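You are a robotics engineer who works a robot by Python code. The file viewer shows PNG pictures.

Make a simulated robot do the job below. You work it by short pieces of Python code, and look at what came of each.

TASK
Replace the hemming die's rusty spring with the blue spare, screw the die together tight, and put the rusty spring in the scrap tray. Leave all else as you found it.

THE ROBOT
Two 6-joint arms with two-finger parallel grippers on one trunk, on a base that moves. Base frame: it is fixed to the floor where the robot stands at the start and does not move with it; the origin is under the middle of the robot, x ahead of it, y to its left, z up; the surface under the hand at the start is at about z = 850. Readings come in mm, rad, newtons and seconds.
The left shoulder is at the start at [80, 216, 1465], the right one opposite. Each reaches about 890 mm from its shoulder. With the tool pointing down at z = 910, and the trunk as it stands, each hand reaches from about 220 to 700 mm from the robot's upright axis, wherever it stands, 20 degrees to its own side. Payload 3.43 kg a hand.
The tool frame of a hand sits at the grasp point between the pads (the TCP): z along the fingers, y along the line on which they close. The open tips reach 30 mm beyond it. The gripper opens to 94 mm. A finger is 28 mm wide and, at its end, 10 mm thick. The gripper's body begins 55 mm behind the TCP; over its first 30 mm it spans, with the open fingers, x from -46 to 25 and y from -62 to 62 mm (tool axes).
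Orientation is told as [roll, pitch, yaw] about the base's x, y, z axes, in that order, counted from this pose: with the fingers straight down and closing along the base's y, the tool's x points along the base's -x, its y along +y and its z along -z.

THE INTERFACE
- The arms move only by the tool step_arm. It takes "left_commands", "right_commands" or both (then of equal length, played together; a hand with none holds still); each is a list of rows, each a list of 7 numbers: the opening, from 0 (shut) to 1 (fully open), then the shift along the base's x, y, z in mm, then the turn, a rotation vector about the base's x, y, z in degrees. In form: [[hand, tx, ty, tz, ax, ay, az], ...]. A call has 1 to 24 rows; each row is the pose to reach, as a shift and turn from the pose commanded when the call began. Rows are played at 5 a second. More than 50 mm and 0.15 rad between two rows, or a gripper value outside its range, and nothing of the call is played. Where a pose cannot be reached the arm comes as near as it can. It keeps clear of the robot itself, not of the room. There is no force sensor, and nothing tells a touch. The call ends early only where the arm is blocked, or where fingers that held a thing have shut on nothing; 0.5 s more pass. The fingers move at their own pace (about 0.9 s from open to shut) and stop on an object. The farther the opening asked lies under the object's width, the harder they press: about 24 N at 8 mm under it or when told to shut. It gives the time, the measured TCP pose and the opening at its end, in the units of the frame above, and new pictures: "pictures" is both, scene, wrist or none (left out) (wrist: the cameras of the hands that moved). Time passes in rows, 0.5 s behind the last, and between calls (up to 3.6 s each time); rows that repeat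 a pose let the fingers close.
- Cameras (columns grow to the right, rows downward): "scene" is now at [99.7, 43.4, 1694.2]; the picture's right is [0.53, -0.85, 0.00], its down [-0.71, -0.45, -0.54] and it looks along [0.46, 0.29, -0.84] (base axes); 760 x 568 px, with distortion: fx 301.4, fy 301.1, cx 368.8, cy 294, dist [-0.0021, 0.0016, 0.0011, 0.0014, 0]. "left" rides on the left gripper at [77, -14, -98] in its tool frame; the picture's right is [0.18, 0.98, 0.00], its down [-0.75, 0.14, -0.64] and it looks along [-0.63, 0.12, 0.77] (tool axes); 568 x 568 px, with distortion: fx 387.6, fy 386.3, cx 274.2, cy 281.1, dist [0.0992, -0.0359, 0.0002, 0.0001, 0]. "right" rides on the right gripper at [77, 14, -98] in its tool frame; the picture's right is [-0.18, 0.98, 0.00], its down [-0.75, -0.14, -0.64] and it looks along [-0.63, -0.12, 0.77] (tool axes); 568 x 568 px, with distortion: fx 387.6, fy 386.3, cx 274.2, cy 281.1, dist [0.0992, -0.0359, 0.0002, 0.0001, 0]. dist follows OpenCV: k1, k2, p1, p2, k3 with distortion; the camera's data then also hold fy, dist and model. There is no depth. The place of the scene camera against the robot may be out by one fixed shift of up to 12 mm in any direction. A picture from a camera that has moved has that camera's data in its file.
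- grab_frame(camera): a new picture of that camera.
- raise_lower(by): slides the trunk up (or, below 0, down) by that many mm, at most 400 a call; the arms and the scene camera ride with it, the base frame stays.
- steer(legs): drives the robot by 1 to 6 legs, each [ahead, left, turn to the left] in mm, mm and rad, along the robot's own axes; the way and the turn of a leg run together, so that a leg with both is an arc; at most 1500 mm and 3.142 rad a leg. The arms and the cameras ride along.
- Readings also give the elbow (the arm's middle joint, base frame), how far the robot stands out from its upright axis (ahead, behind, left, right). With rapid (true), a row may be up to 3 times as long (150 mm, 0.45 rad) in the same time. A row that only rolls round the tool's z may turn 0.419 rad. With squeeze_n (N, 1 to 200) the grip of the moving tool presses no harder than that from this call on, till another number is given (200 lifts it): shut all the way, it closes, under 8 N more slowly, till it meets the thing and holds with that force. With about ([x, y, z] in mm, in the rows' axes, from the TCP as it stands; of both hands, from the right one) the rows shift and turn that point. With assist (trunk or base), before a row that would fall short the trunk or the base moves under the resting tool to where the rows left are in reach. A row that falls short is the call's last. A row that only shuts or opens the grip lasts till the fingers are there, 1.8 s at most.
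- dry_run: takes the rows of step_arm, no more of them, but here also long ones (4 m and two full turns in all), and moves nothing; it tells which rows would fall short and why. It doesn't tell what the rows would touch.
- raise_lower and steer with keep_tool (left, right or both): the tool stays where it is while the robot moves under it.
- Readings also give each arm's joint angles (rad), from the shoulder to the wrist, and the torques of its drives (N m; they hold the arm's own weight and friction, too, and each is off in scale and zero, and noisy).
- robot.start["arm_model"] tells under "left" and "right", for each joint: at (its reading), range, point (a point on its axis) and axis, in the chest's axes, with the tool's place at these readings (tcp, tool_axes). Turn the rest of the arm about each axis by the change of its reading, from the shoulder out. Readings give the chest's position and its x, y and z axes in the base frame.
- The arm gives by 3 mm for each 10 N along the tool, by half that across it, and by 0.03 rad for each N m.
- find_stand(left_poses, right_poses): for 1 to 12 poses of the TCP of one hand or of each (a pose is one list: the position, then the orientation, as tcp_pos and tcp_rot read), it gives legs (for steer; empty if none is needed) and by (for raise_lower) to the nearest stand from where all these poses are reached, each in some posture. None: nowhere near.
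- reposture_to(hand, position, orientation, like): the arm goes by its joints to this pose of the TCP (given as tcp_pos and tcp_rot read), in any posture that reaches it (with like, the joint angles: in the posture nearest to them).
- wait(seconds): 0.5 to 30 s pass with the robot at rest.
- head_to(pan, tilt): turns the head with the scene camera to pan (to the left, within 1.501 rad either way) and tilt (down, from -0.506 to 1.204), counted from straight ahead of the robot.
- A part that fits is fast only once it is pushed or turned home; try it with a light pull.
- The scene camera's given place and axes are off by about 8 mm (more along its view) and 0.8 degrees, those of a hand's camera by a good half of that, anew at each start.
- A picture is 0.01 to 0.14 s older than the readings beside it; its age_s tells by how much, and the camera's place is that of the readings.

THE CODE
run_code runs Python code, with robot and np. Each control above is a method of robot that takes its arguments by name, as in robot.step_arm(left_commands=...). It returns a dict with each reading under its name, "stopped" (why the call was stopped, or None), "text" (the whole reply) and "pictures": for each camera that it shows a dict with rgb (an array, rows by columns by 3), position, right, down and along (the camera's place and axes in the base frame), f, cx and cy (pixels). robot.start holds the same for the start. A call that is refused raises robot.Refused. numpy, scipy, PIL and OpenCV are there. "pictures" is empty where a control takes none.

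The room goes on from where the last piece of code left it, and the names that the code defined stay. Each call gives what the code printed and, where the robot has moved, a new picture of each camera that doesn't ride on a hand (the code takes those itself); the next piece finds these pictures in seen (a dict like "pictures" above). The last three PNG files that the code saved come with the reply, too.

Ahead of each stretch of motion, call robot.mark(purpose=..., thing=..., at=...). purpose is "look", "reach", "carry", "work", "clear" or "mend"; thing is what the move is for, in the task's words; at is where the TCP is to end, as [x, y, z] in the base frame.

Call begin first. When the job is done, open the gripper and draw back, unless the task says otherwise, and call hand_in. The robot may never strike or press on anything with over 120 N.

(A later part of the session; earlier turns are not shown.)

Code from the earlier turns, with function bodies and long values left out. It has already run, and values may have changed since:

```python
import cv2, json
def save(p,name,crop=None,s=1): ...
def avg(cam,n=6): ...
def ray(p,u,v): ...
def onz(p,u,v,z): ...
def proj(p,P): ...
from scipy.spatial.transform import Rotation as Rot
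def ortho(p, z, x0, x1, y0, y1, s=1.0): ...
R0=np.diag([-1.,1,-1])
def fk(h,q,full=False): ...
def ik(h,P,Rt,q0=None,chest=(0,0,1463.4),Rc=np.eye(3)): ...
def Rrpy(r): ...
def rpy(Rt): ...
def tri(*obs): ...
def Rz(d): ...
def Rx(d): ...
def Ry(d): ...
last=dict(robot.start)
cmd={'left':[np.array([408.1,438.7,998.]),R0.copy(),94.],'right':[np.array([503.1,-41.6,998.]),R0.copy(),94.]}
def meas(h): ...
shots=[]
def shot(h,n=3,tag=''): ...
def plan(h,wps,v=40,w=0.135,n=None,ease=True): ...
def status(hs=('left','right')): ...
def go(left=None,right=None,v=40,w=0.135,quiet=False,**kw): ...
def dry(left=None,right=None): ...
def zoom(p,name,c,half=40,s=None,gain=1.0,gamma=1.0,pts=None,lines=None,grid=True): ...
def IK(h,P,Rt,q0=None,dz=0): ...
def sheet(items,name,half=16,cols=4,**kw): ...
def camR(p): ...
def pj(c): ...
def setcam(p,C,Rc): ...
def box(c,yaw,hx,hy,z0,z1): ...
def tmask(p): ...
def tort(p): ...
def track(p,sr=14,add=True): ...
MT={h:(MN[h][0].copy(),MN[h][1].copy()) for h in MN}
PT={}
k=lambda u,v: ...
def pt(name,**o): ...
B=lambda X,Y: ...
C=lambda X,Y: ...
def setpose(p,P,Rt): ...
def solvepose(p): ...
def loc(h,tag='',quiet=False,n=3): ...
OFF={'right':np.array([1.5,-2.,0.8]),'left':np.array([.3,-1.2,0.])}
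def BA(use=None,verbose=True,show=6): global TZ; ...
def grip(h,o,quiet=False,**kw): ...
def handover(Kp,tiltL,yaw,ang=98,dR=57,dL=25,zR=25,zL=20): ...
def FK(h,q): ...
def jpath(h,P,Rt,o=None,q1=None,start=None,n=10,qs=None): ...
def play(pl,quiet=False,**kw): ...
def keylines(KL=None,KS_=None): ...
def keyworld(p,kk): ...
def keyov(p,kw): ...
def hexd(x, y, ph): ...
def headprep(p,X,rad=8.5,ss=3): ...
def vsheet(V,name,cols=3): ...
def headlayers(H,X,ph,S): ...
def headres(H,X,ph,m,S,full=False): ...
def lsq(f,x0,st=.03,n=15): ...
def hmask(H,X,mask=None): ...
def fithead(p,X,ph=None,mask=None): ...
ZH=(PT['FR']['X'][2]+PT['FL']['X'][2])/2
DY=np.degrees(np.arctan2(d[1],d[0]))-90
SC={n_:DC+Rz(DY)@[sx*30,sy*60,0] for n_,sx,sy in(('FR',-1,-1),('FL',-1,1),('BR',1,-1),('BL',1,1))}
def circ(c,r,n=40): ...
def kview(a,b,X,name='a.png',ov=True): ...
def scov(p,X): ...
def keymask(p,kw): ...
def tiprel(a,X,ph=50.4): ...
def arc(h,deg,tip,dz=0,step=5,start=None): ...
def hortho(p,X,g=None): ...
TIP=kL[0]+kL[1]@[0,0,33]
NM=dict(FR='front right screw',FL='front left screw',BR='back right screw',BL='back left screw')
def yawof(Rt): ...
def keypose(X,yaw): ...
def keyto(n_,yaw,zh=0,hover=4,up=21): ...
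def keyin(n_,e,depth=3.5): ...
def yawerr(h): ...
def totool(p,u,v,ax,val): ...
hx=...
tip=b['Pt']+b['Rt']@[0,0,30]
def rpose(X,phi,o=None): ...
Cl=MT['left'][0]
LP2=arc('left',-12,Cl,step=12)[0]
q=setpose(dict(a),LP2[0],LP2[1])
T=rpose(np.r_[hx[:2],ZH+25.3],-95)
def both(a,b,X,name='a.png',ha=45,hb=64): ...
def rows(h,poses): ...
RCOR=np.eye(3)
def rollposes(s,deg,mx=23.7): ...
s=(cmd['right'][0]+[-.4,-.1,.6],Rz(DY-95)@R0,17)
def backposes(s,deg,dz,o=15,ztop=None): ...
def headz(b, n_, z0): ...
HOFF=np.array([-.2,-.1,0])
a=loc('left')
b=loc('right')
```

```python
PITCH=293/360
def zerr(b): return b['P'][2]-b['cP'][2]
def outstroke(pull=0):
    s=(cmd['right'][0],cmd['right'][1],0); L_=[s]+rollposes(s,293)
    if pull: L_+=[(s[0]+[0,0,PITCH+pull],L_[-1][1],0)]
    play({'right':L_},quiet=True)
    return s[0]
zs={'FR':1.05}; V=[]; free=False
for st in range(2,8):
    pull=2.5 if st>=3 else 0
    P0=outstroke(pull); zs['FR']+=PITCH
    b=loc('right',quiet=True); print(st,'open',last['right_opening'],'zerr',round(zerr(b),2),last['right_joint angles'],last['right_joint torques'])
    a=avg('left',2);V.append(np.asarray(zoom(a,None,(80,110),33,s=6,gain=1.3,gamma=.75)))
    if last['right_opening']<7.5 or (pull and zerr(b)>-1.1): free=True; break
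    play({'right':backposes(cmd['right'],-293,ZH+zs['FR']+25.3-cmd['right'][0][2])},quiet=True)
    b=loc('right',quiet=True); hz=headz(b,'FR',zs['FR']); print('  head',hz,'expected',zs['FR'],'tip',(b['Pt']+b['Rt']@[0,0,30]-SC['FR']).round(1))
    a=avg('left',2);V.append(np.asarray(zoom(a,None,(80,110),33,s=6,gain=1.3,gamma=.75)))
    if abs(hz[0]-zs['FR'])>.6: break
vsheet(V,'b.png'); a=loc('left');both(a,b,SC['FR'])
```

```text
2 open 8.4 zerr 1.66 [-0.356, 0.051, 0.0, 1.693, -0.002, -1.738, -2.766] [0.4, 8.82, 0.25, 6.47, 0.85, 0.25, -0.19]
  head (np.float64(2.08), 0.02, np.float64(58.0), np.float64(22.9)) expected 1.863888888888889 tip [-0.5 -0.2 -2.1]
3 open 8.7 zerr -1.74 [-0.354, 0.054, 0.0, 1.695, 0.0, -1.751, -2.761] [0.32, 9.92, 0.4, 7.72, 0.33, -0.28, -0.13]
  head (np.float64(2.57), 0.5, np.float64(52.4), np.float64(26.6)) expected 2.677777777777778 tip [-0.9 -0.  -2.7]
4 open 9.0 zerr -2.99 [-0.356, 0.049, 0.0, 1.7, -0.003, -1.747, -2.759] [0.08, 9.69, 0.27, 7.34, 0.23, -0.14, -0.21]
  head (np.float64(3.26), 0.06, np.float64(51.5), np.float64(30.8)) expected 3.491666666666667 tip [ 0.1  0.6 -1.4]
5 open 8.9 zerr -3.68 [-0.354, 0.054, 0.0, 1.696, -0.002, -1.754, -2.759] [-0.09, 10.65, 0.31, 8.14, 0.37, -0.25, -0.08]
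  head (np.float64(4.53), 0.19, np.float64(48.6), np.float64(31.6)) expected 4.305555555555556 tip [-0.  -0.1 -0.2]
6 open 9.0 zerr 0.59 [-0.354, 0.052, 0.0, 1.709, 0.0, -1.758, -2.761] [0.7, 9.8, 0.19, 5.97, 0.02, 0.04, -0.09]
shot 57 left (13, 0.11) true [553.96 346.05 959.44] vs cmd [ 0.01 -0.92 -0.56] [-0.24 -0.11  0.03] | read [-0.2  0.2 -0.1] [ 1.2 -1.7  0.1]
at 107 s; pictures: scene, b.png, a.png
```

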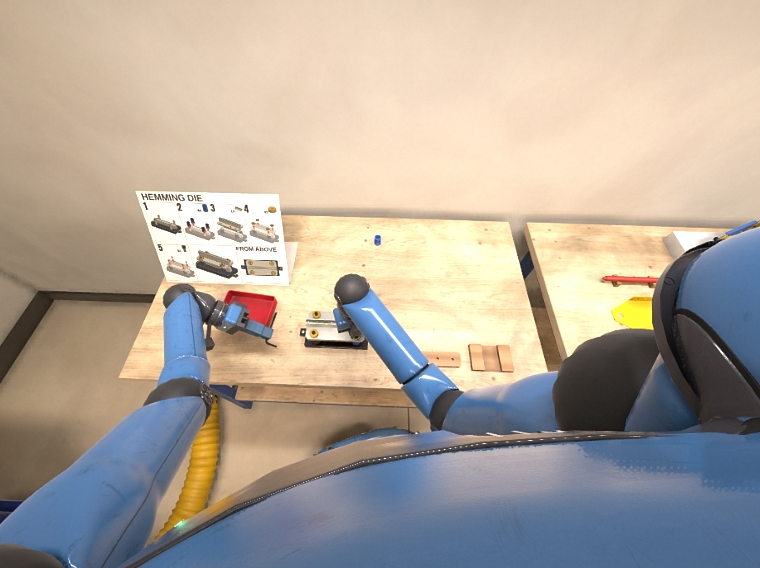

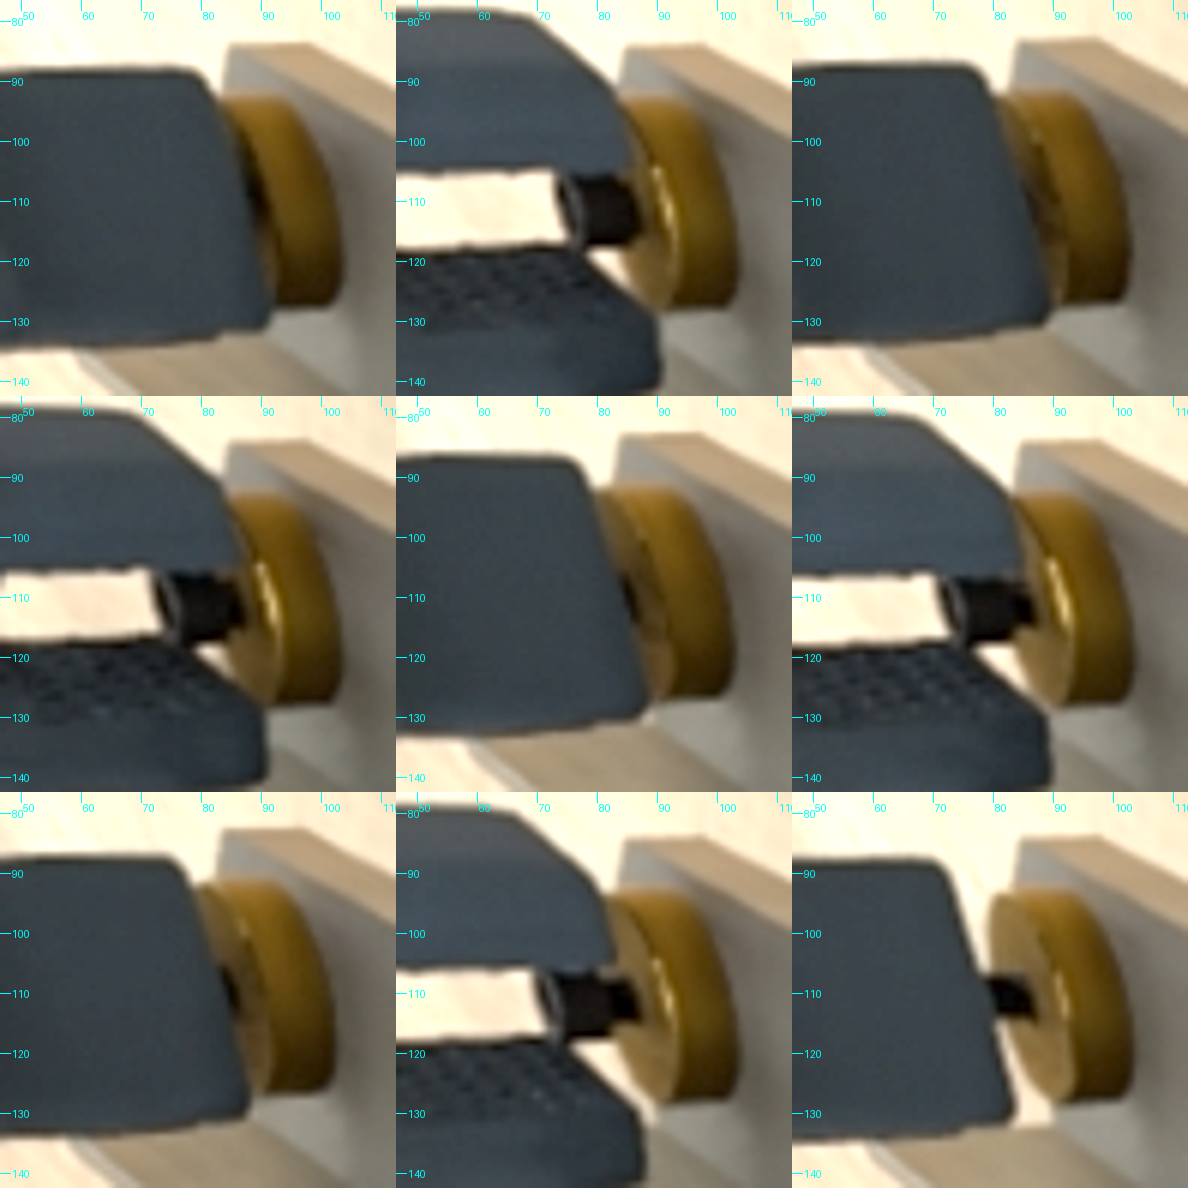

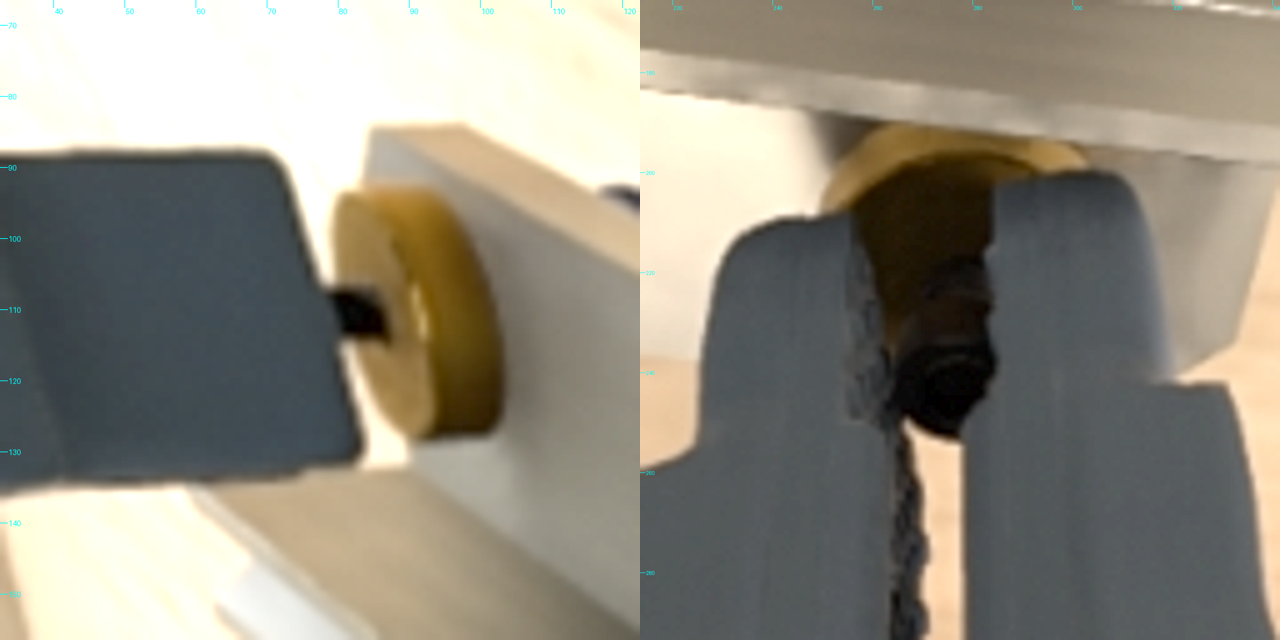

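```python
def holefit(p,X,r=6):
    o=ortho(p,X[2],X[0]-r,X[0]+r,X[1]-r,X[1]+r,10)[:20*r,:20*r].astype(np.float32)[...,0]
    bg=np.median(np.r_[o[0],o[-1],o[:,0],o[:,-1]]); m=(o<bg*.72).astype(np.uint8)
    cs=cv2.findContours(m,cv2.RETR_EXTERNAL,cv2.CHAIN_APPROX_NONE)[0]; c=max(cs,key=cv2.contourArea); (j,i),rr=cv2.minEnclosingCircle(c)
    return np.array([X[0]+r-i/10,X[1]+r-j/10,X[2]]),rr/10
RH=[np.array([462.,-54,859]),np.array([455.,-98,859]),np.array([448.,-142.5,859]),np.array([441.,-187,859])]
for j,ii in enumerate(((1,41),(1,3,5,7,41),(1,3,5,7,9),(3,5,7,9))):
    o={}
    for i in ii:
        X,rr=holefit(shots[i],RH[j],9); o['s%d'%i]=proj(shots[i],X)[0]; print(i,X.round(1),round(rr,2),end='; ')
    pt('hole%d'%j,**o); RH[j]=PT['hole%d'%j]['X']
zr=np.mean([x[2] for x in RH]); 
for x in RH: x[2]=zr
def rline(X0,X1,ph0,ph1,n=6,o0=None,o1=None):
    return [rpose(np.array(X0)+(np.array(X1)-X0)*t,ph0+(ph1-ph0)*t,None if o1 is None else o0+(o1-o0)*t) for t in np.linspace(0,1,n+1)[1:]]
OFF['right']=np.array([-.2,-.4,0.1])
X0_=cmd['right'][0]+OFF['right']; X1_=np.r_[X0_[:2],ZH+48]; X2_=X1_+[-8,-8,12]; X3_=RH[0]+[0,0,53]
W=[rpose(X1_,198),rpose(X2_,190)]+rline(X2_,X3_+[15,45,55],190,90)+rline(X3_+[15,45,55],X3_+[0,0,10],90,52,3)+[rpose(X3_,50)]
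robot.mark(purpose='carry',thing='front right screw to the rack',at=X3_.round().tolist())
go(right=W,v=12,w=.14)
b=loc('right');save(b,'r.png',s=1.8); zoom(b,'a.png',(275,220),50,gain=1.5,gamma=.7,lines=[proj(b,circ(RH[0],3.5))])
```

```text
1 [459.7 -56.5 859. ] 3.49; 41 [459.2 -56.9 859. ] 3.57; hole0 [459.5 -56.4 859.6] [0.09, 0.09]
1 [ 452.3 -100.   859. ] 3.56; 3 [452.4 -99.3 859. ] 3.62; 5 [452.5 -99.4 859. ] 3.59; 7 [452.4 -99.4 859. ] 3.57; 41 [460.9 -98.  859. ] 9.47; hole1 [454.5 -99.4 856.5] [2.29, 1.55, 1.47, 1.55, 5.48]
1 [ 445.  -143.4  859. ] 3.58; 3 [ 445.1 -142.8  859. ] 3.6; 5 [ 445.1 -142.9  859. ] 3.59; 7 [ 445.  -142.9  859. ] 3.59; 9 [ 445.  -142.3  859. ] 3.72; hole2 [ 444.8 -143.   859.7] [0.07, 0.07, 0.04, 0.07, 0.06]
3 [ 437.7 -186.4  859. ] 3.63; 5 [ 437.7 -186.4  859. ] 3.63; 7 [ 437.7 -186.5  859. ] 3.62; 9 [ 437.5 -185.8  859. ] 3.65; hole3 [ 437.4 -186.5  859.8] [0.04, 0.08, 0.06, 0.12]
right P [458.8 -55.8 912.1] err [-0.9  0.2  0.3] rerr [-0.04 -0.04  0.01] open 9.0 q [0.003, -0.257, 0.0, 1.861, -0.002, -1.602, -0.532] tq [0.98, 4.38, 0.11, 6.4, 0.22, 0.01, -0.17]
t 112.0 chest [84.7, 98.0, 1504.9]
shot 58 right (31, 0.05) true [459.1  -55.7  911.89] vs cmd [-0.61  0.31  0.11] [-0.08 -0.04  0.  ] | read [-0.3 -0.1  0.2] [-1.4  0.7 -0. ]
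a.png u=224.5+X/10 v=169.5+Y/10
at 112 s; pictures: scene, r.png, a.png
```

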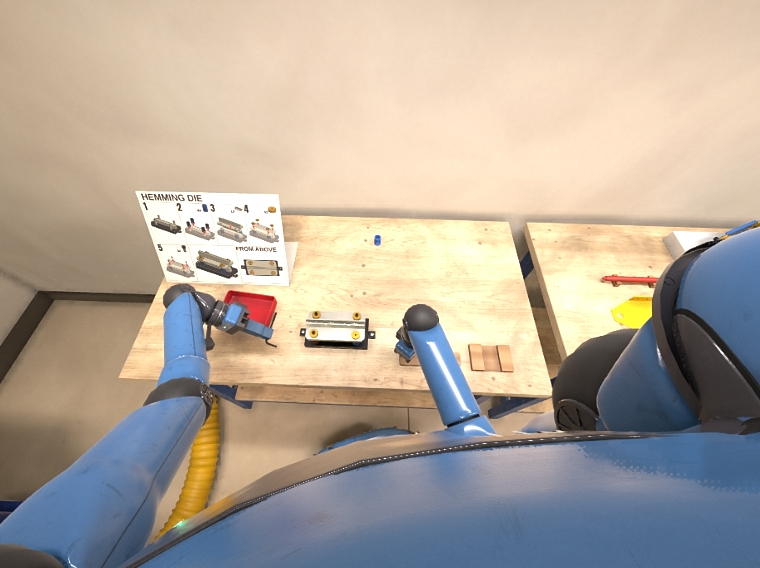

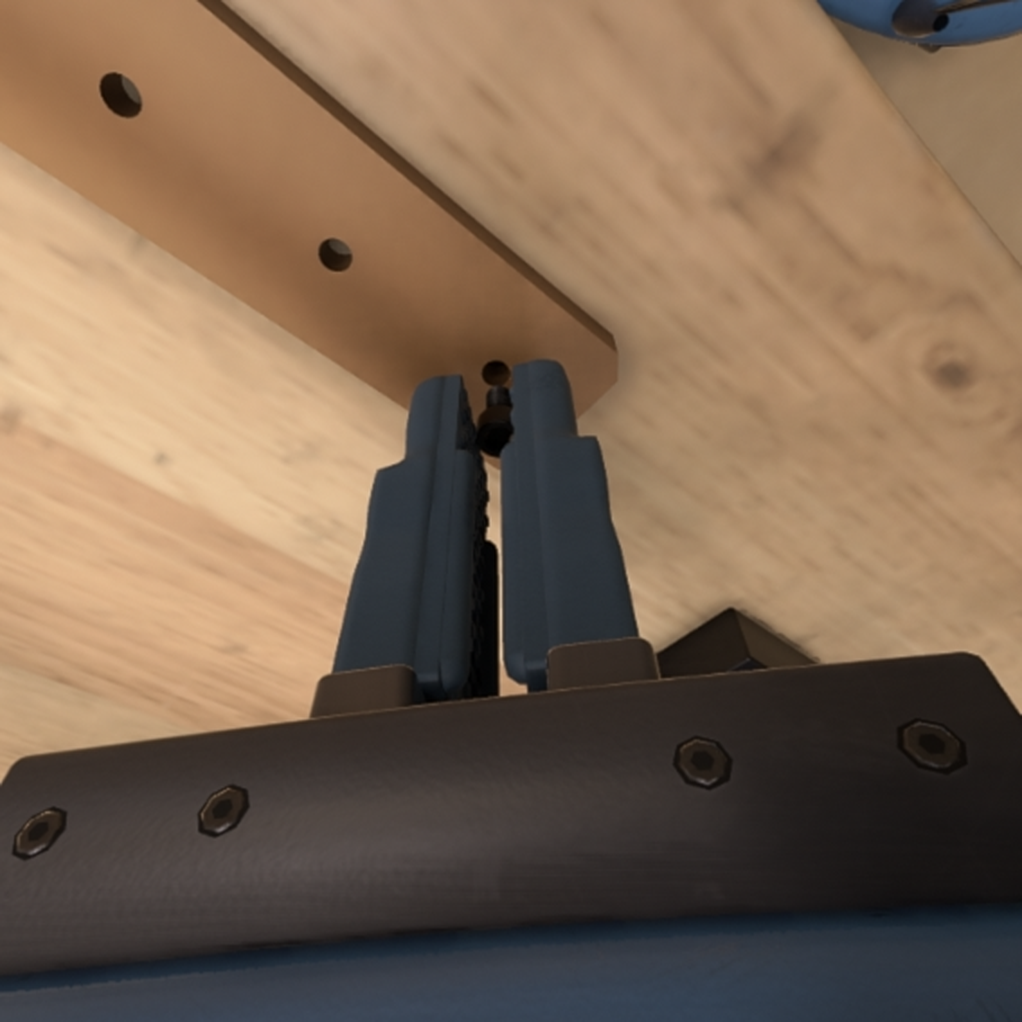

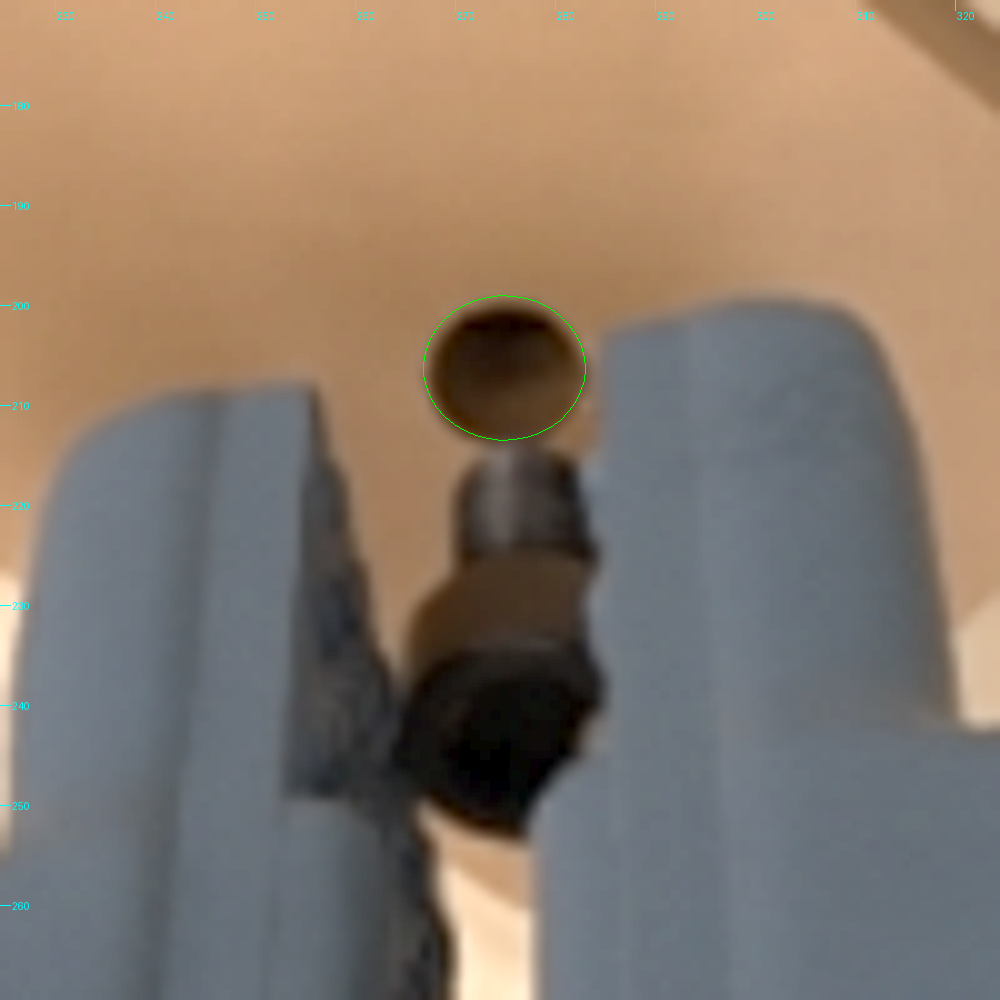

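```python
PT['hole1']['obs'].pop(41); pt('hole1'); RH=[PT['hole%d'%j]['X'].copy() for j in range(4)]
for x in RH: x[2]=859.7
def screwov(p,t=(0,0,25.3),Ls=12,tilt=0):
    M=Ry(tilt); T=lambda c:proj(p,(c@M.T+np.array(t))@p['Rt'].T+p['Pt'])
    return [T(circ([0,0,.6],4.9)),T(circ([0,0,6],4.9)),T(circ([0,0,6+Ls],2.9))]
ims=[np.asarray(zoom(b,None,(275,228),32,s=10,gain=2,gamma=.6,lines=screwov(b,t,L_)+[proj(b,circ(RH[0],3.3))])) for t,L_ in(((0,0,25.3),12),((0,0.3,25.),11))]
vsheet(ims,'a.png',2)
for j in range(3): print(holefit(b,RH[j],5 if j else 4),RH[j])
print(b['Rt'].T@(RH[0]-b['Pt']))
```

```text
hole1 [452.1 -99.7 859.8] [0.11, 0.07, 0.02, 0.07]
(array([460.111, -55.559, 859.7  ]), 4.634931564331055) [459.511 -56.409 859.7  ]
(array([452.154, -99.678, 859.7  ]), 3.5461181640625) [452.129 -99.667 859.7  ]
(array([ 444.782, -143.039,  859.7  ]), 3.572676086425781) [ 444.833 -143.027  859.7  ]
[ 0.135 -0.732 52.189]
at 112 s; pictures: a.png
```

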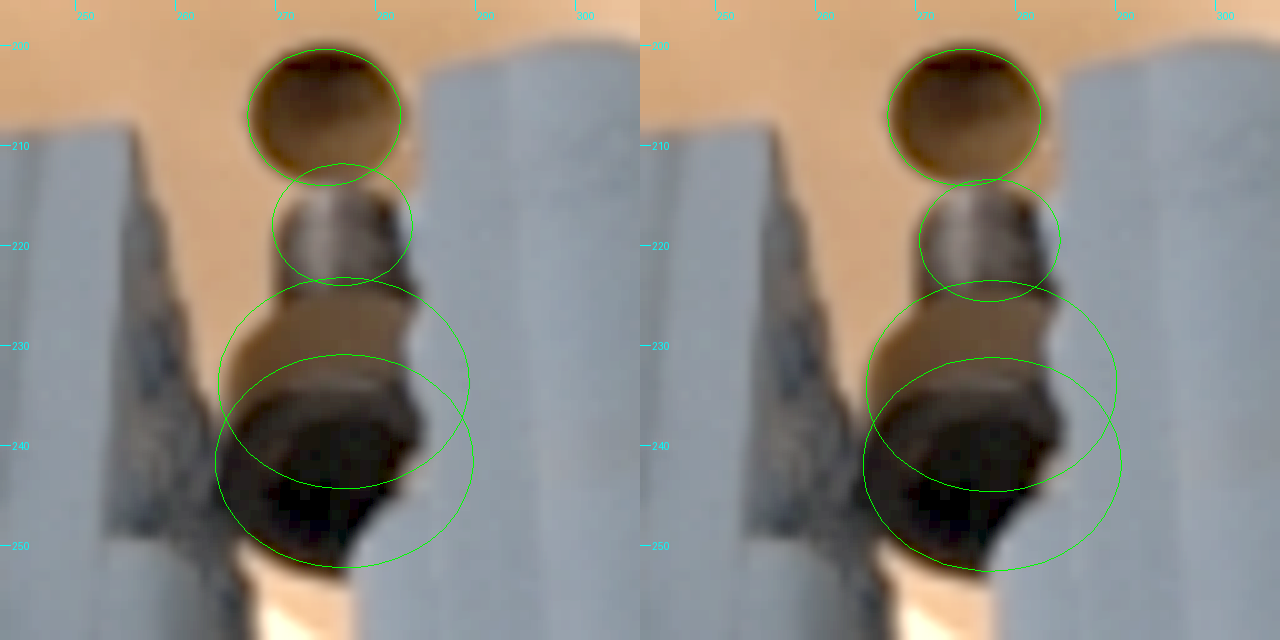

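```python
def tmove(h,d): return cmd[h][0]+cmd[h][1]@np.array(d,float)
go(right=[(tmove('right',[.65,-.9,5]),None,None),(tmove('right',[.65,-.9,12.5]),None,None)],v=4)
b=loc('right'); print(b['Rt'].T@(RH[0]-b['Pt']))
zoom(b,'a.png',(275,228),32,s=10,gain=2,gamma=.6,lines=screwov(b,(-.5,.3,25.3),12)[:2]+[proj(b,circ(RH[0],3.3))]);
```

```text
right P [459.9 -57.7 899.1] err [ 0.1 -0.6 -0.2] rerr [-0.04 -0.04  0.13] open 9.0 q [0.009, -0.253, 0.0, 1.817, -0.002, -1.562, -0.539] tq [0.79, 4.56, 0.18, 5.98, 0.08, 0.12, -0.18]
t 113.3 chest [84.7, 98.0, 1504.9]
shot 59 right (28, 0.04) true [459.99 -56.81 899.43] vs cmd [0.19 0.3  0.15] [-0.08 -0.07  0.09] | read [-0.1 -0.9 -0.3] [-0.8  0.1 -0.8]
[ 0.1    0.692 39.729]
a.png u=242.5+X/10 v=195.5+Y/10
at 113 s; pictures: scene, a.png
```

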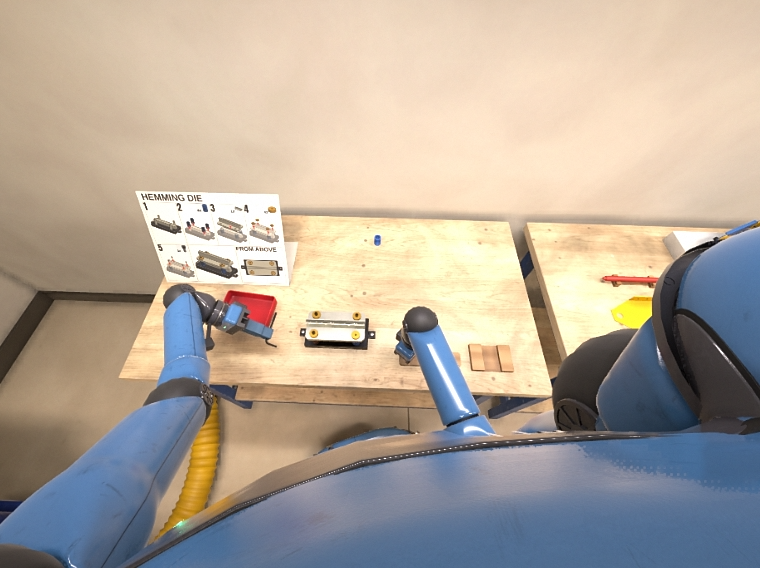

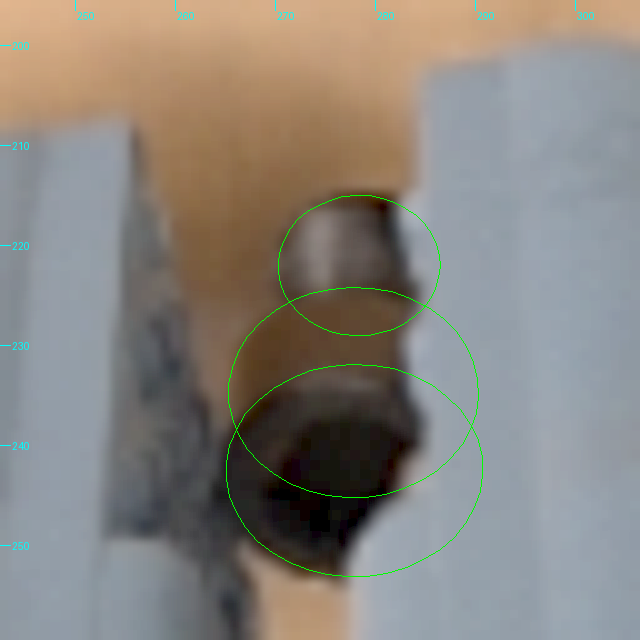

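```python
def phiof(near):
    f=yawof(cmd['right'][1])-DY; return f+360*round((near-f)/360)
from scipy.interpolate import BSpline
def rcurve(pts,ph0,ph1,o1=None,n=30,a0=.0,a1=1.):
    # smooth path through a control polygon, turning on the way
    pts=np.array([cmd['right'][0]+OFF['right']]+[np.array(p,float) for p in pts]); m=len(pts); kk=min(2,m-1)
    sp_=BSpline(np.r_[[0]*kk,np.linspace(0,1,m-kk+1),[1]*kk],pts,kk); X=sp_(np.linspace(0,1,400))
    s=np.r_[0,np.cumsum(np.linalg.norm(np.diff(X,axis=0),axis=1))]; s/=s[-1]; W=[]; o0=cmd['right'][2]
    for t in np.linspace(0,1,n+1)[1:]:
        u=.25*t+.75*(3*t*t-2*t**3); f=np.clip((t-a0)/(a1-a0),0,1)
        W.append(rpose([np.interp(u,s,X[:,j]) for j in range(3)],ph0+(ph1-ph0)*f,None if o1 is None else o0+(o1-o0)*f))
    return W
def here(): return cmd['right'][0]+OFF['right']
def toscrew(n_,z0=.25):
    X=SC[n_]+HOFF; H_=here(); end=np.r_[X[:2],ZH+z0+25.3+17]
    robot.mark(purpose='reach',thing=NM[n_],at=end.round().tolist())
    go(right=rcurve([H_+[0,0,40],np.r_[(H_[:2]*.75+X[:2]*.25),1005],np.r_[X[:2],1000],end],phiof(50),-95,16,a0=.06),v=35,w=.145,quiet=True)
    b=loc('right'); f=fithead(b,X+[0,0,z0]); e=b['Pt']+b['Rt']@[0,0,30]-f['X']; print('head',(f['X']-SC[n_]).round(2),round(f['ph'],1),'tip-head',e.round(2))
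    assert np.hypot(*e[:2])<2.5
    go(right=[(cmd['right'][0]-[e[0]*.7,e[1]*.7,e[2]+4.7],None,None)],v=8,quiet=True)
    b=loc('right'); print('tip',(b['Pt']+b['Rt']@[0,0,30]-SC[n_]).round(2),headz(b,n_,z0)); return b
P=tmove('right',[0,.3,6.2]); go(right=[(P,None,None)],v=4,quiet=True)
RACK={0:(P.copy(),cmd['right'][1].copy())}
robot.mark(purpose='clear',thing='front right screw',at=P.round().tolist())
grip('right',16); b=loc('right'); f=fithead(b,RH[0]+[0,0,8]); print(f['X']-RH[0]); zoom(b,'b.png',(275,228),32,s=10,gain=2,gamma=.6)
b=toscrew('BL'); a=loc('left'); both(a,b,SC['BL'])
```

```text
right P [459.9 -56.8 893.2] err [0.3 0.1 0.1] rerr [-0.12  0.05  0.13] open 16.0 q [0.007, -0.251, 0.0, 1.794, -0.002, -1.543, -0.539] tq [0.51, 4.36, 0.25, 6.21, 0.1, 0.1, -0.15]
t 114.8 chest [84.8, 98.0, 1504.8]
shot 60 right (21, 0.04) true [459.6  -56.66 892.93] vs cmd [-0.    0.23 -0.15] [-0.1   0.04  0.11] | read [ 0.3 -0.1  0.3] [-0.6  1.5  0.4]
[0.689 0.388 8.   ]
b.png u=242.5+X/10 v=195.5+Y/10
shot 61 right (73, 0.07) true [603.45 196.7  971.73] vs cmd [-0.4  -0.54 -0.22] [-0.14  0.38  0.09] | read [0.6 1.  0.8] [0.5 0.8 0.3]
head [-0.42 -0.27  0.25] 7.7 tip-head [-0.18 -0.04 11.98]
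shot 62 right (61, 0.09) true [603.99 196.98 954.76] vs cmd [ 0.   -0.29 -0.51] [-0.16  0.38  0.27] | read [-0.8  0.   0.6] [ 0.4  1.  -0.9]
tip [-0.07 -0.04 -4.74] (np.float64(0.54), 0.1, np.float64(17.2), np.float64(24.1))
shot 63 left (11, 0.09) true [554.13 345.72 959.34] vs cmd [ 0.18 -1.24 -0.66] [-0.23 -0.1   0.04] | read [-0.1  0.2 -0. ] [ 1.3 -1.6  0.1]
at 120 s; pictures: scene, b.png, a.png
```

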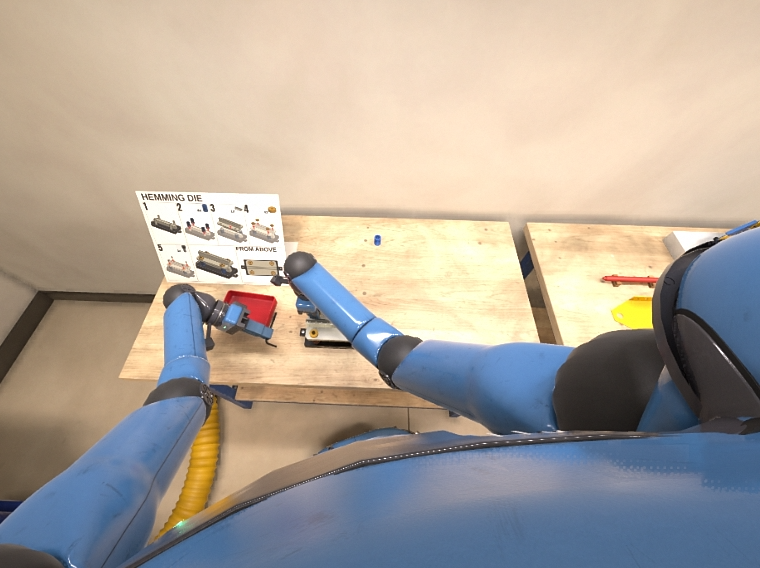

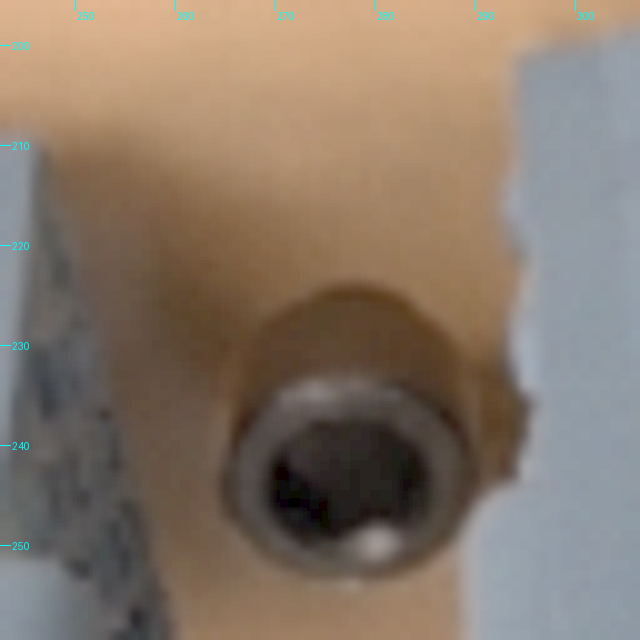

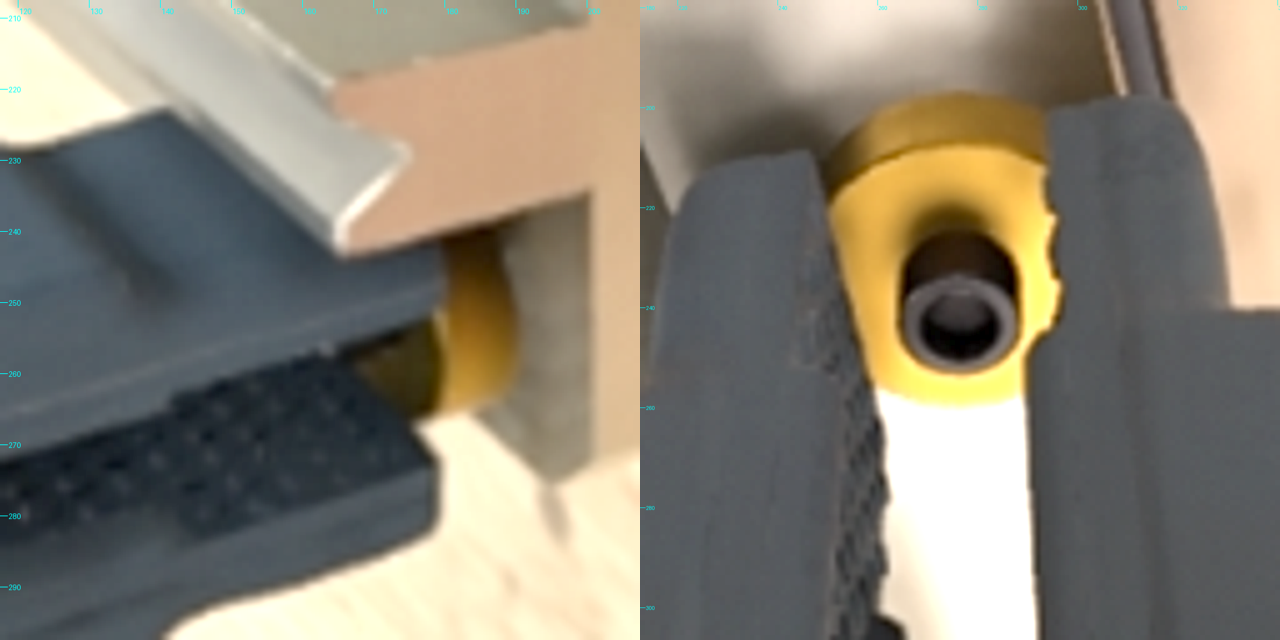

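```python
def spinout(n_,z0=.25):
    robot.mark(purpose='work',thing=NM[n_],at=(here()+[0,0,5]).round().tolist())
    z=z0; V=[]; zb=cmd['right'][0][2]-z0
    for st in range(1,9):
        pull=2.5 if st>=6 else 0
        outstroke(pull); z+=PITCH
        assert 7.8<last['right_opening']<9.8,last['right_opening']
        if pull:
            b=loc('right',quiet=True); print(st,'open',last['right_opening'],'zerr',round(zerr(b),2),last['right_joint torques'])
            if zerr(b)>-1.2: break
        play({'right':backposes(cmd['right'],-293,zb+z-cmd['right'][0][2])},quiet=True)
        b=loc('right',quiet=True); hz=headz(b,n_,z); print('  head',[float(x) for x in hz],'expected',round(z,2),'tip',(b['Pt']+b['Rt']@[0,0,30]-SC[n_]).round(1))
        V.append(np.asarray(zoom(b,None,(275,228),50,s=4,gain=1.3,gamma=.75)))
        assert abs(hz[0]-z)<1.0
    a=loc('left',quiet=True); V.append(np.asarray(zoom(a,None,proj(a,SC[n_])[0],50,s=4,gain=1.3,gamma=.75))); vsheet(V,'b.png')
def torack(n_,j):
    H_=here(); end=RH[j]+[0,0,50]; top=np.r_[H_[:2],ZH+46]
    robot.mark(purpose='carry',thing=NM[n_]+' to the rack',at=end.round().tolist())
    ph=phiof(198); keep=list(cmd['right']); cmd['right']=list(rpose(top,ph,0))
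    W=[rpose(top,ph)]+rcurve([top+[0,0,25],np.r_[H_[:2]*.2+end[:2]*.8,1005],end+[0,0,35],end],ph,50,a1=.96); cmd['right']=keep
    go(right=W,v=25,w=.145,quiet=True)
    b=loc('right'); print('hole in tool',b['Rt'].T@(RH[j]-b['Pt']),last['right_opening'])
    zoom(b,'a.png',(275,228),32,s=10,gain=2,gamma=.6,lines=screwov(b,(0,.3,25.3),11.4)+[proj(b,circ(RH[j],3.3))]); return b
spinout('BL'); b=torack('BL',1)
```

```text
head [1.08, 0.17, 55.7, 27.0] expected 1.06 tip [-0.4  0.1 -3.7]
  head [1.79, 0.1, 12.9, 24.4] expected 1.88 tip [ 0.3 -0.1 -2.8]
  head [2.9, 0.16, 46.8, 25.1] expected 2.69 tip [ 0.1 -0.4 -2.1]
  head [3.53, 0.14, 48.4, 33.6] expected 3.51 tip [-0.6 -0.2 -1.5]
  head [4.38, 0.17, 35.4, 30.9] expected 4.32 tip [-1.  -0.7 -0.8]
6 open 9.0 zerr -0.55 [0.81, 15.29, 0.19, 6.26, 0.07, 0.08, -0.11]
shot 71 right (31, 0.05) true [452.34 -99.79 909.27] vs cmd [ 0.01 -0.52 -0.33] [ 0.07 -0.07  0.22] | read [-0.1 -0.5 -0.4] [-1.1  1.1 -0.1]
hole in tool [ 0.166  0.218 49.567] 9.0
a.png u=242.5+X/10 v=195.5+Y/10
at 172 s; pictures: scene, b.png, a.png
```

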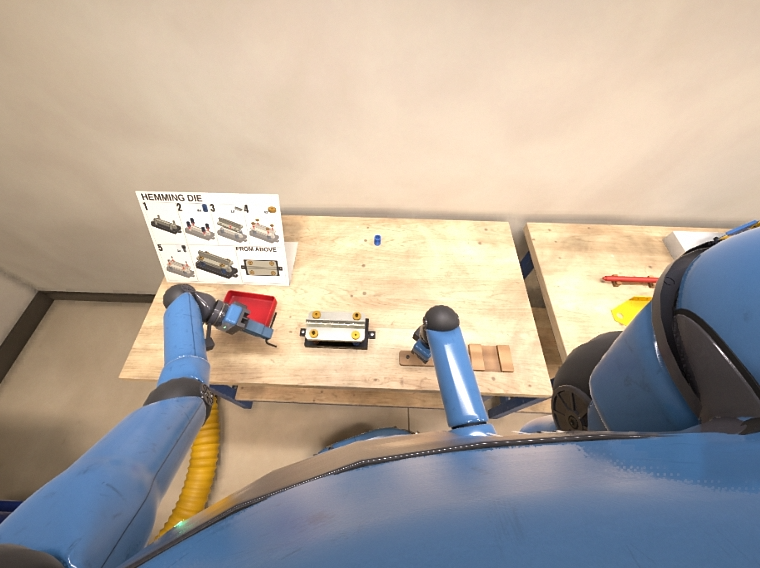

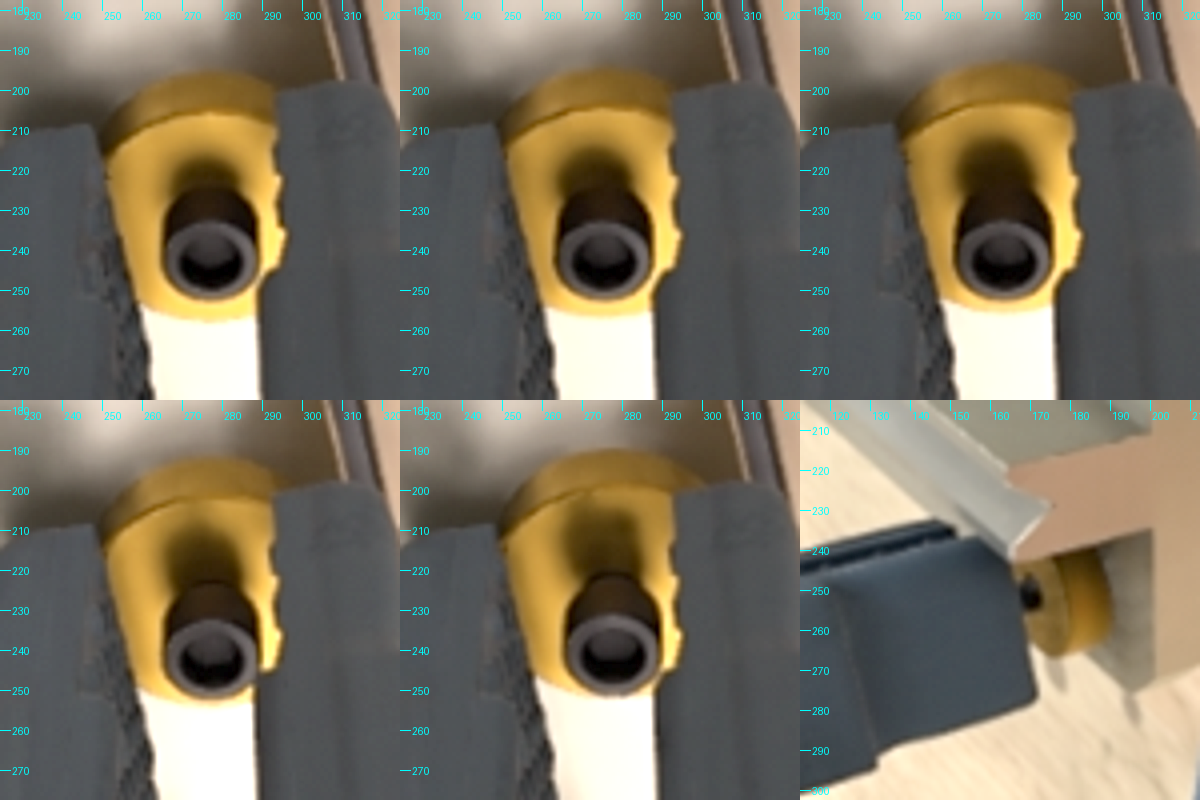

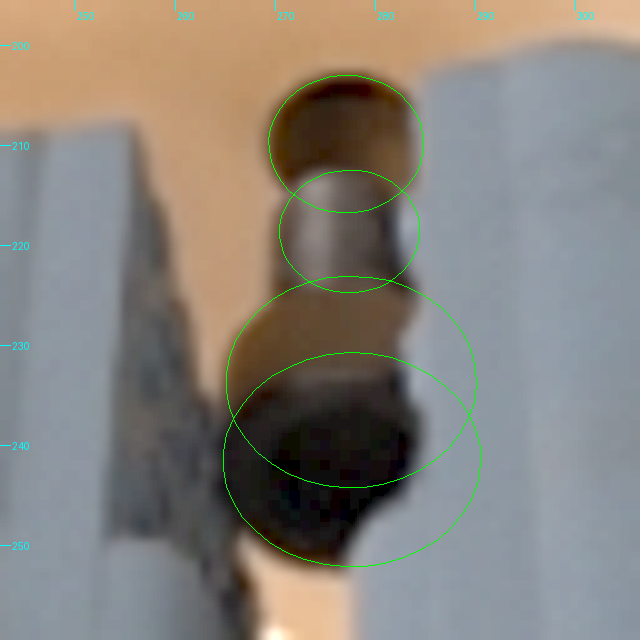

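```python
def setrack(n_,j,b,sx=(0,0)):
    e=b['Rt'].T@(RH[j]-b['Pt'])-[sx[0],sx[1],0]; e[:2]*=.8
    P=tmove('right',[e[0],e[1],e[2]-33.4]); go(right=[(tmove('right',[e[0],e[1],e[2]-45]),None,None),(P,None,None)],v=4,quiet=True)
    b=loc('right'); e=b['Rt'].T@(RH[j]-b['Pt']); print('hole in tool',e); assert e[2]<34.3 and 8<last['right_opening']<9.6
    RACK[j]=(P.copy(),cmd['right'][1].copy())
    robot.mark(purpose='clear',thing=NM[n_],at=P.round().tolist())
    grip('right',16,True); b=loc('right',quiet=True); f=fithead(b,RH[j]+[0,0,8]); print('racked',f['X']-RH[j]); zoom(b,'c.png',(230,228),100,s=4,gain=1.5,gamma=.7)
    assert np.linalg.norm((f['X']-RH[j])[:2])<2
setrack('BL',1,b,(.1,0)); toscrew('BR'); spinout('BR'); b=torack('BR',2)
```

```text
shot 72 right (21, 0.05) true [451.95 -99.36 893.38] vs cmd [-0.23 -0.19 -0.06] [-0.04  0.05 -0.21] | read [-0.   0.2  0.3] [-2.2  0.6 -0. ]
hole in tool [ 0.024 -0.356 33.678]
racked [0.33  0.885 8.   ]
c.png u=129.5+X/4 v=127.5+Y/4
shot 74 right (89, 0.06) true [584.06  79.45 971.68] vs cmd [ 0.26  0.52 -0.26] [-0.07  0.17 -0.16] | read [ 0.  -0.1  1. ] [ 0.1  1.1 -0.1]
head [-0.34 -0.11  0.25] 7.8 tip-head [ 0.51  0.89 11.94]
shot 75 right (66, 0.08) true [582.92  77.78 955.54] vs cmd [-0.53 -0.52  0.23] [-0.03  0.16  0.02] | read [-0.   0.5  1.1] [ 0.9  0.7 -0.2]
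tip [-0.96 -0.86 -3.96] (np.float64(0.51), 0.17, np.float64(3.3), np.float64(17.9))
  head [1.19, 0.2, 57.7, 22.9] expected 1.06 tip [-0.7 -0.2 -3.1]
  head [1.94, 0.2, 55.5, 25.4] expected 1.88 tip [-1.1 -0.7 -2.6]
  head [2.51, 0.22, 51.7, 24.2] expected 2.69 tip [-0.6 -0.4 -2. ]
  head [3.47, 0.18, 48.6, 29.5] expected 3.51 tip [-1.1 -0.2 -1.5]
  head [4.38, 0.15, 46.8, 33.5] expected 4.32 tip [-0.8 -0.1 -0.6]
6 open 8.7 zerr -1.08 [0.62, 12.05, 0.59, 6.83, 0.1, 0.06, -0.08]
shot 83 right (26, 0.04) true [ 443.44 -142.35  910.03] vs cmd [-1.59  0.28  0.43] [-0.1  -0.14 -0.09] | read [ 0.3 -0.4  0.3] [-0.   1.   0.5]
hole in tool [-0.582 -1.269 50.332] 8.7
a.png u=242.5+X/10 v=195.5+Y/10
at 229 s; pictures: scene, c.png, b.png, a.png
```

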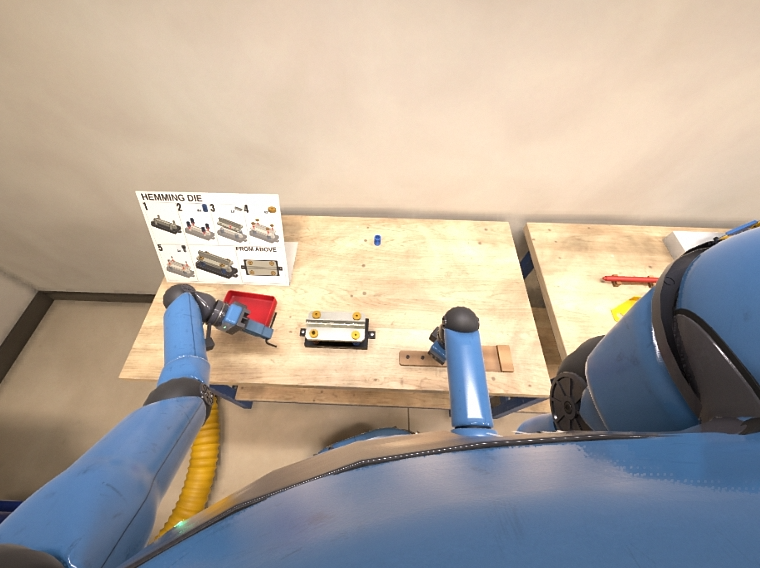

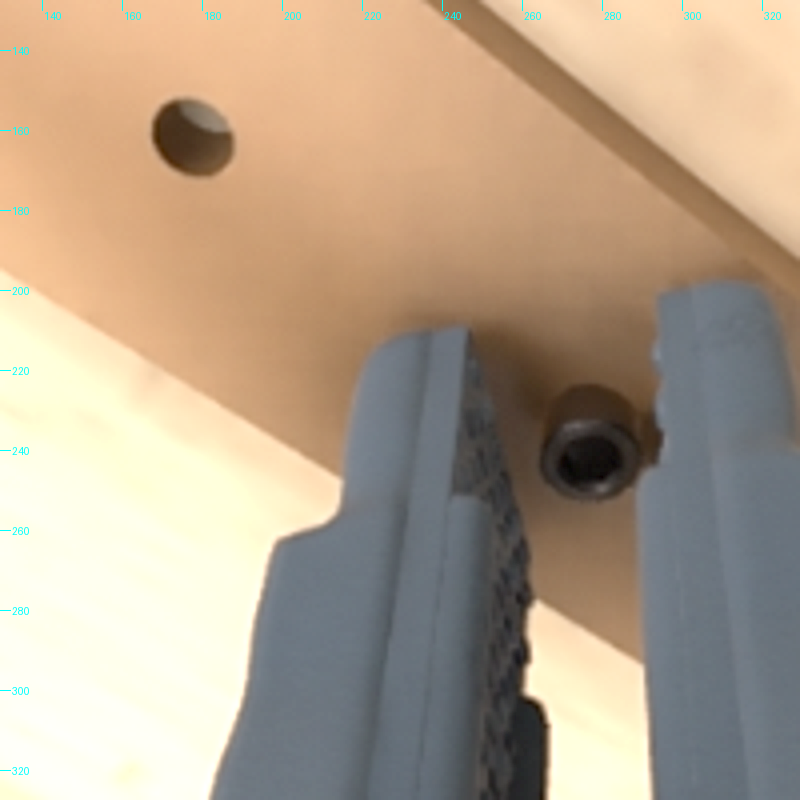

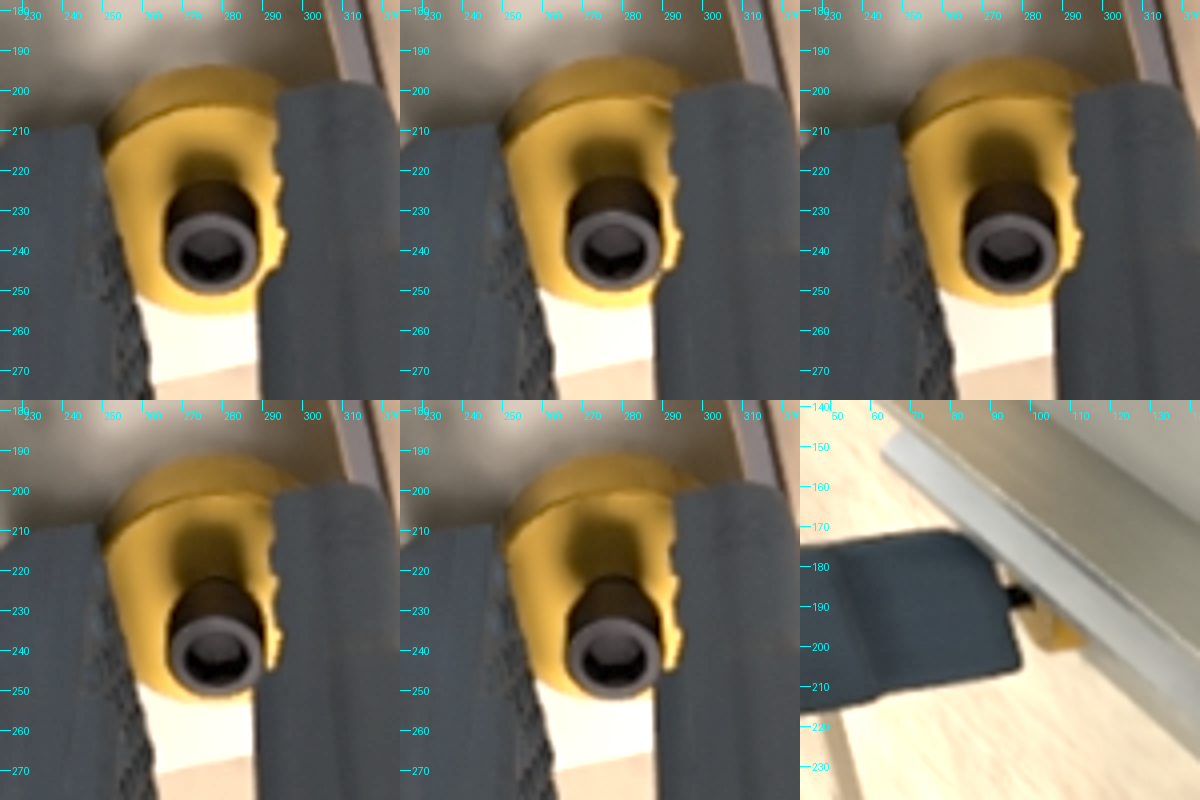

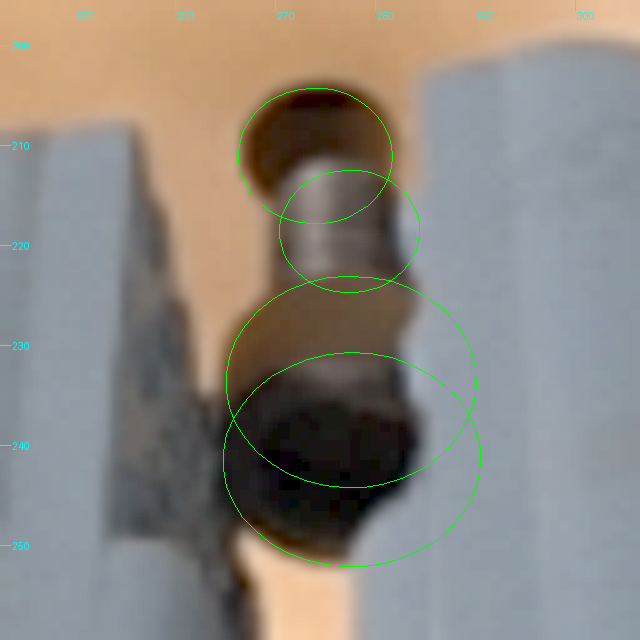

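```python
setrack('BR',2,b,(.3,-.1)); toscrew('FL'); spinout('FL'); b=torack('FL',3)
```

```text
shot 84 right (17, 0.05) true [ 445.91 -142.6   893.53] vs cmd [-0.27  0.28  0.87] [-0.08 -0.17  0.05] | read [ 0.2 -0.2 -0.7] [ 0.3 -0.3  1. ]
hole in tool [ 1.141  0.476 33.83 ]
racked [1.367 0.541 8.   ]
c.png u=129.5+X/4 v=127.5+Y/4
shot 86 right (10, 0.16) true [544.94 206.89 972.41] vs cmd [ 0.24 -0.38  0.46] [ 0.09  0.28 -0.25] | read [ 0.8 -0.3  0.5] [-0.2  1.  -0.2]
head [-0.01 -0.44  0.25] 12.9 tip-head [ 0.1   0.41 12.66]
shot 87 right (5, 0.07) true [544.38 206.21 954.03] vs cmd [-0.24 -0.77 -0.55] [-0.05  0.33 -0.1 ] | read [ 0.   0.6 -0.2] [ 0.   1.1 -0. ]
tip [-0.49 -0.78 -5.46] (np.float64(0.19), 0.1, np.float64(50.5), np.float64(22.2))
  head [1.46, 0.12, 58.3, 23.2] expected 1.06 tip [-0.9 -0.9 -3.8]
  head [1.85, 0.02, 57.7, 24.3] expected 1.88 tip [-0.8 -0.6 -3.3]
  head [2.67, 0.01, 54.6, 23.7] expected 2.69 tip [-1.1 -0.2 -3. ]
  head [3.8, 0.07, 51.4, 30.8] expected 3.51 tip [-0.5 -0.5 -2.2]
  head [4.02, 0.32, 39.5, 32.0] expected 4.32 tip [-1.   0.2 -2. ]
6 open 9.0 zerr -0.4 [0.62, 13.79, 0.06, 5.94, 0.07, 0.16, -0.21]
shot 95 right (24, 0.02) true [ 437.73 -185.32  909.87] vs cmd [0.12 0.73 0.27] [ 0.03 -0.17  0.14] | read [0.9 0.7 0.5] [-0.7  0.9 -0.2]
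hole in tool [ 1.11  -0.577 50.165] 9.0
a.png u=242.5+X/10 v=195.5+Y/10
at 288 s; pictures: scene, c.png, b.png, a.png
```

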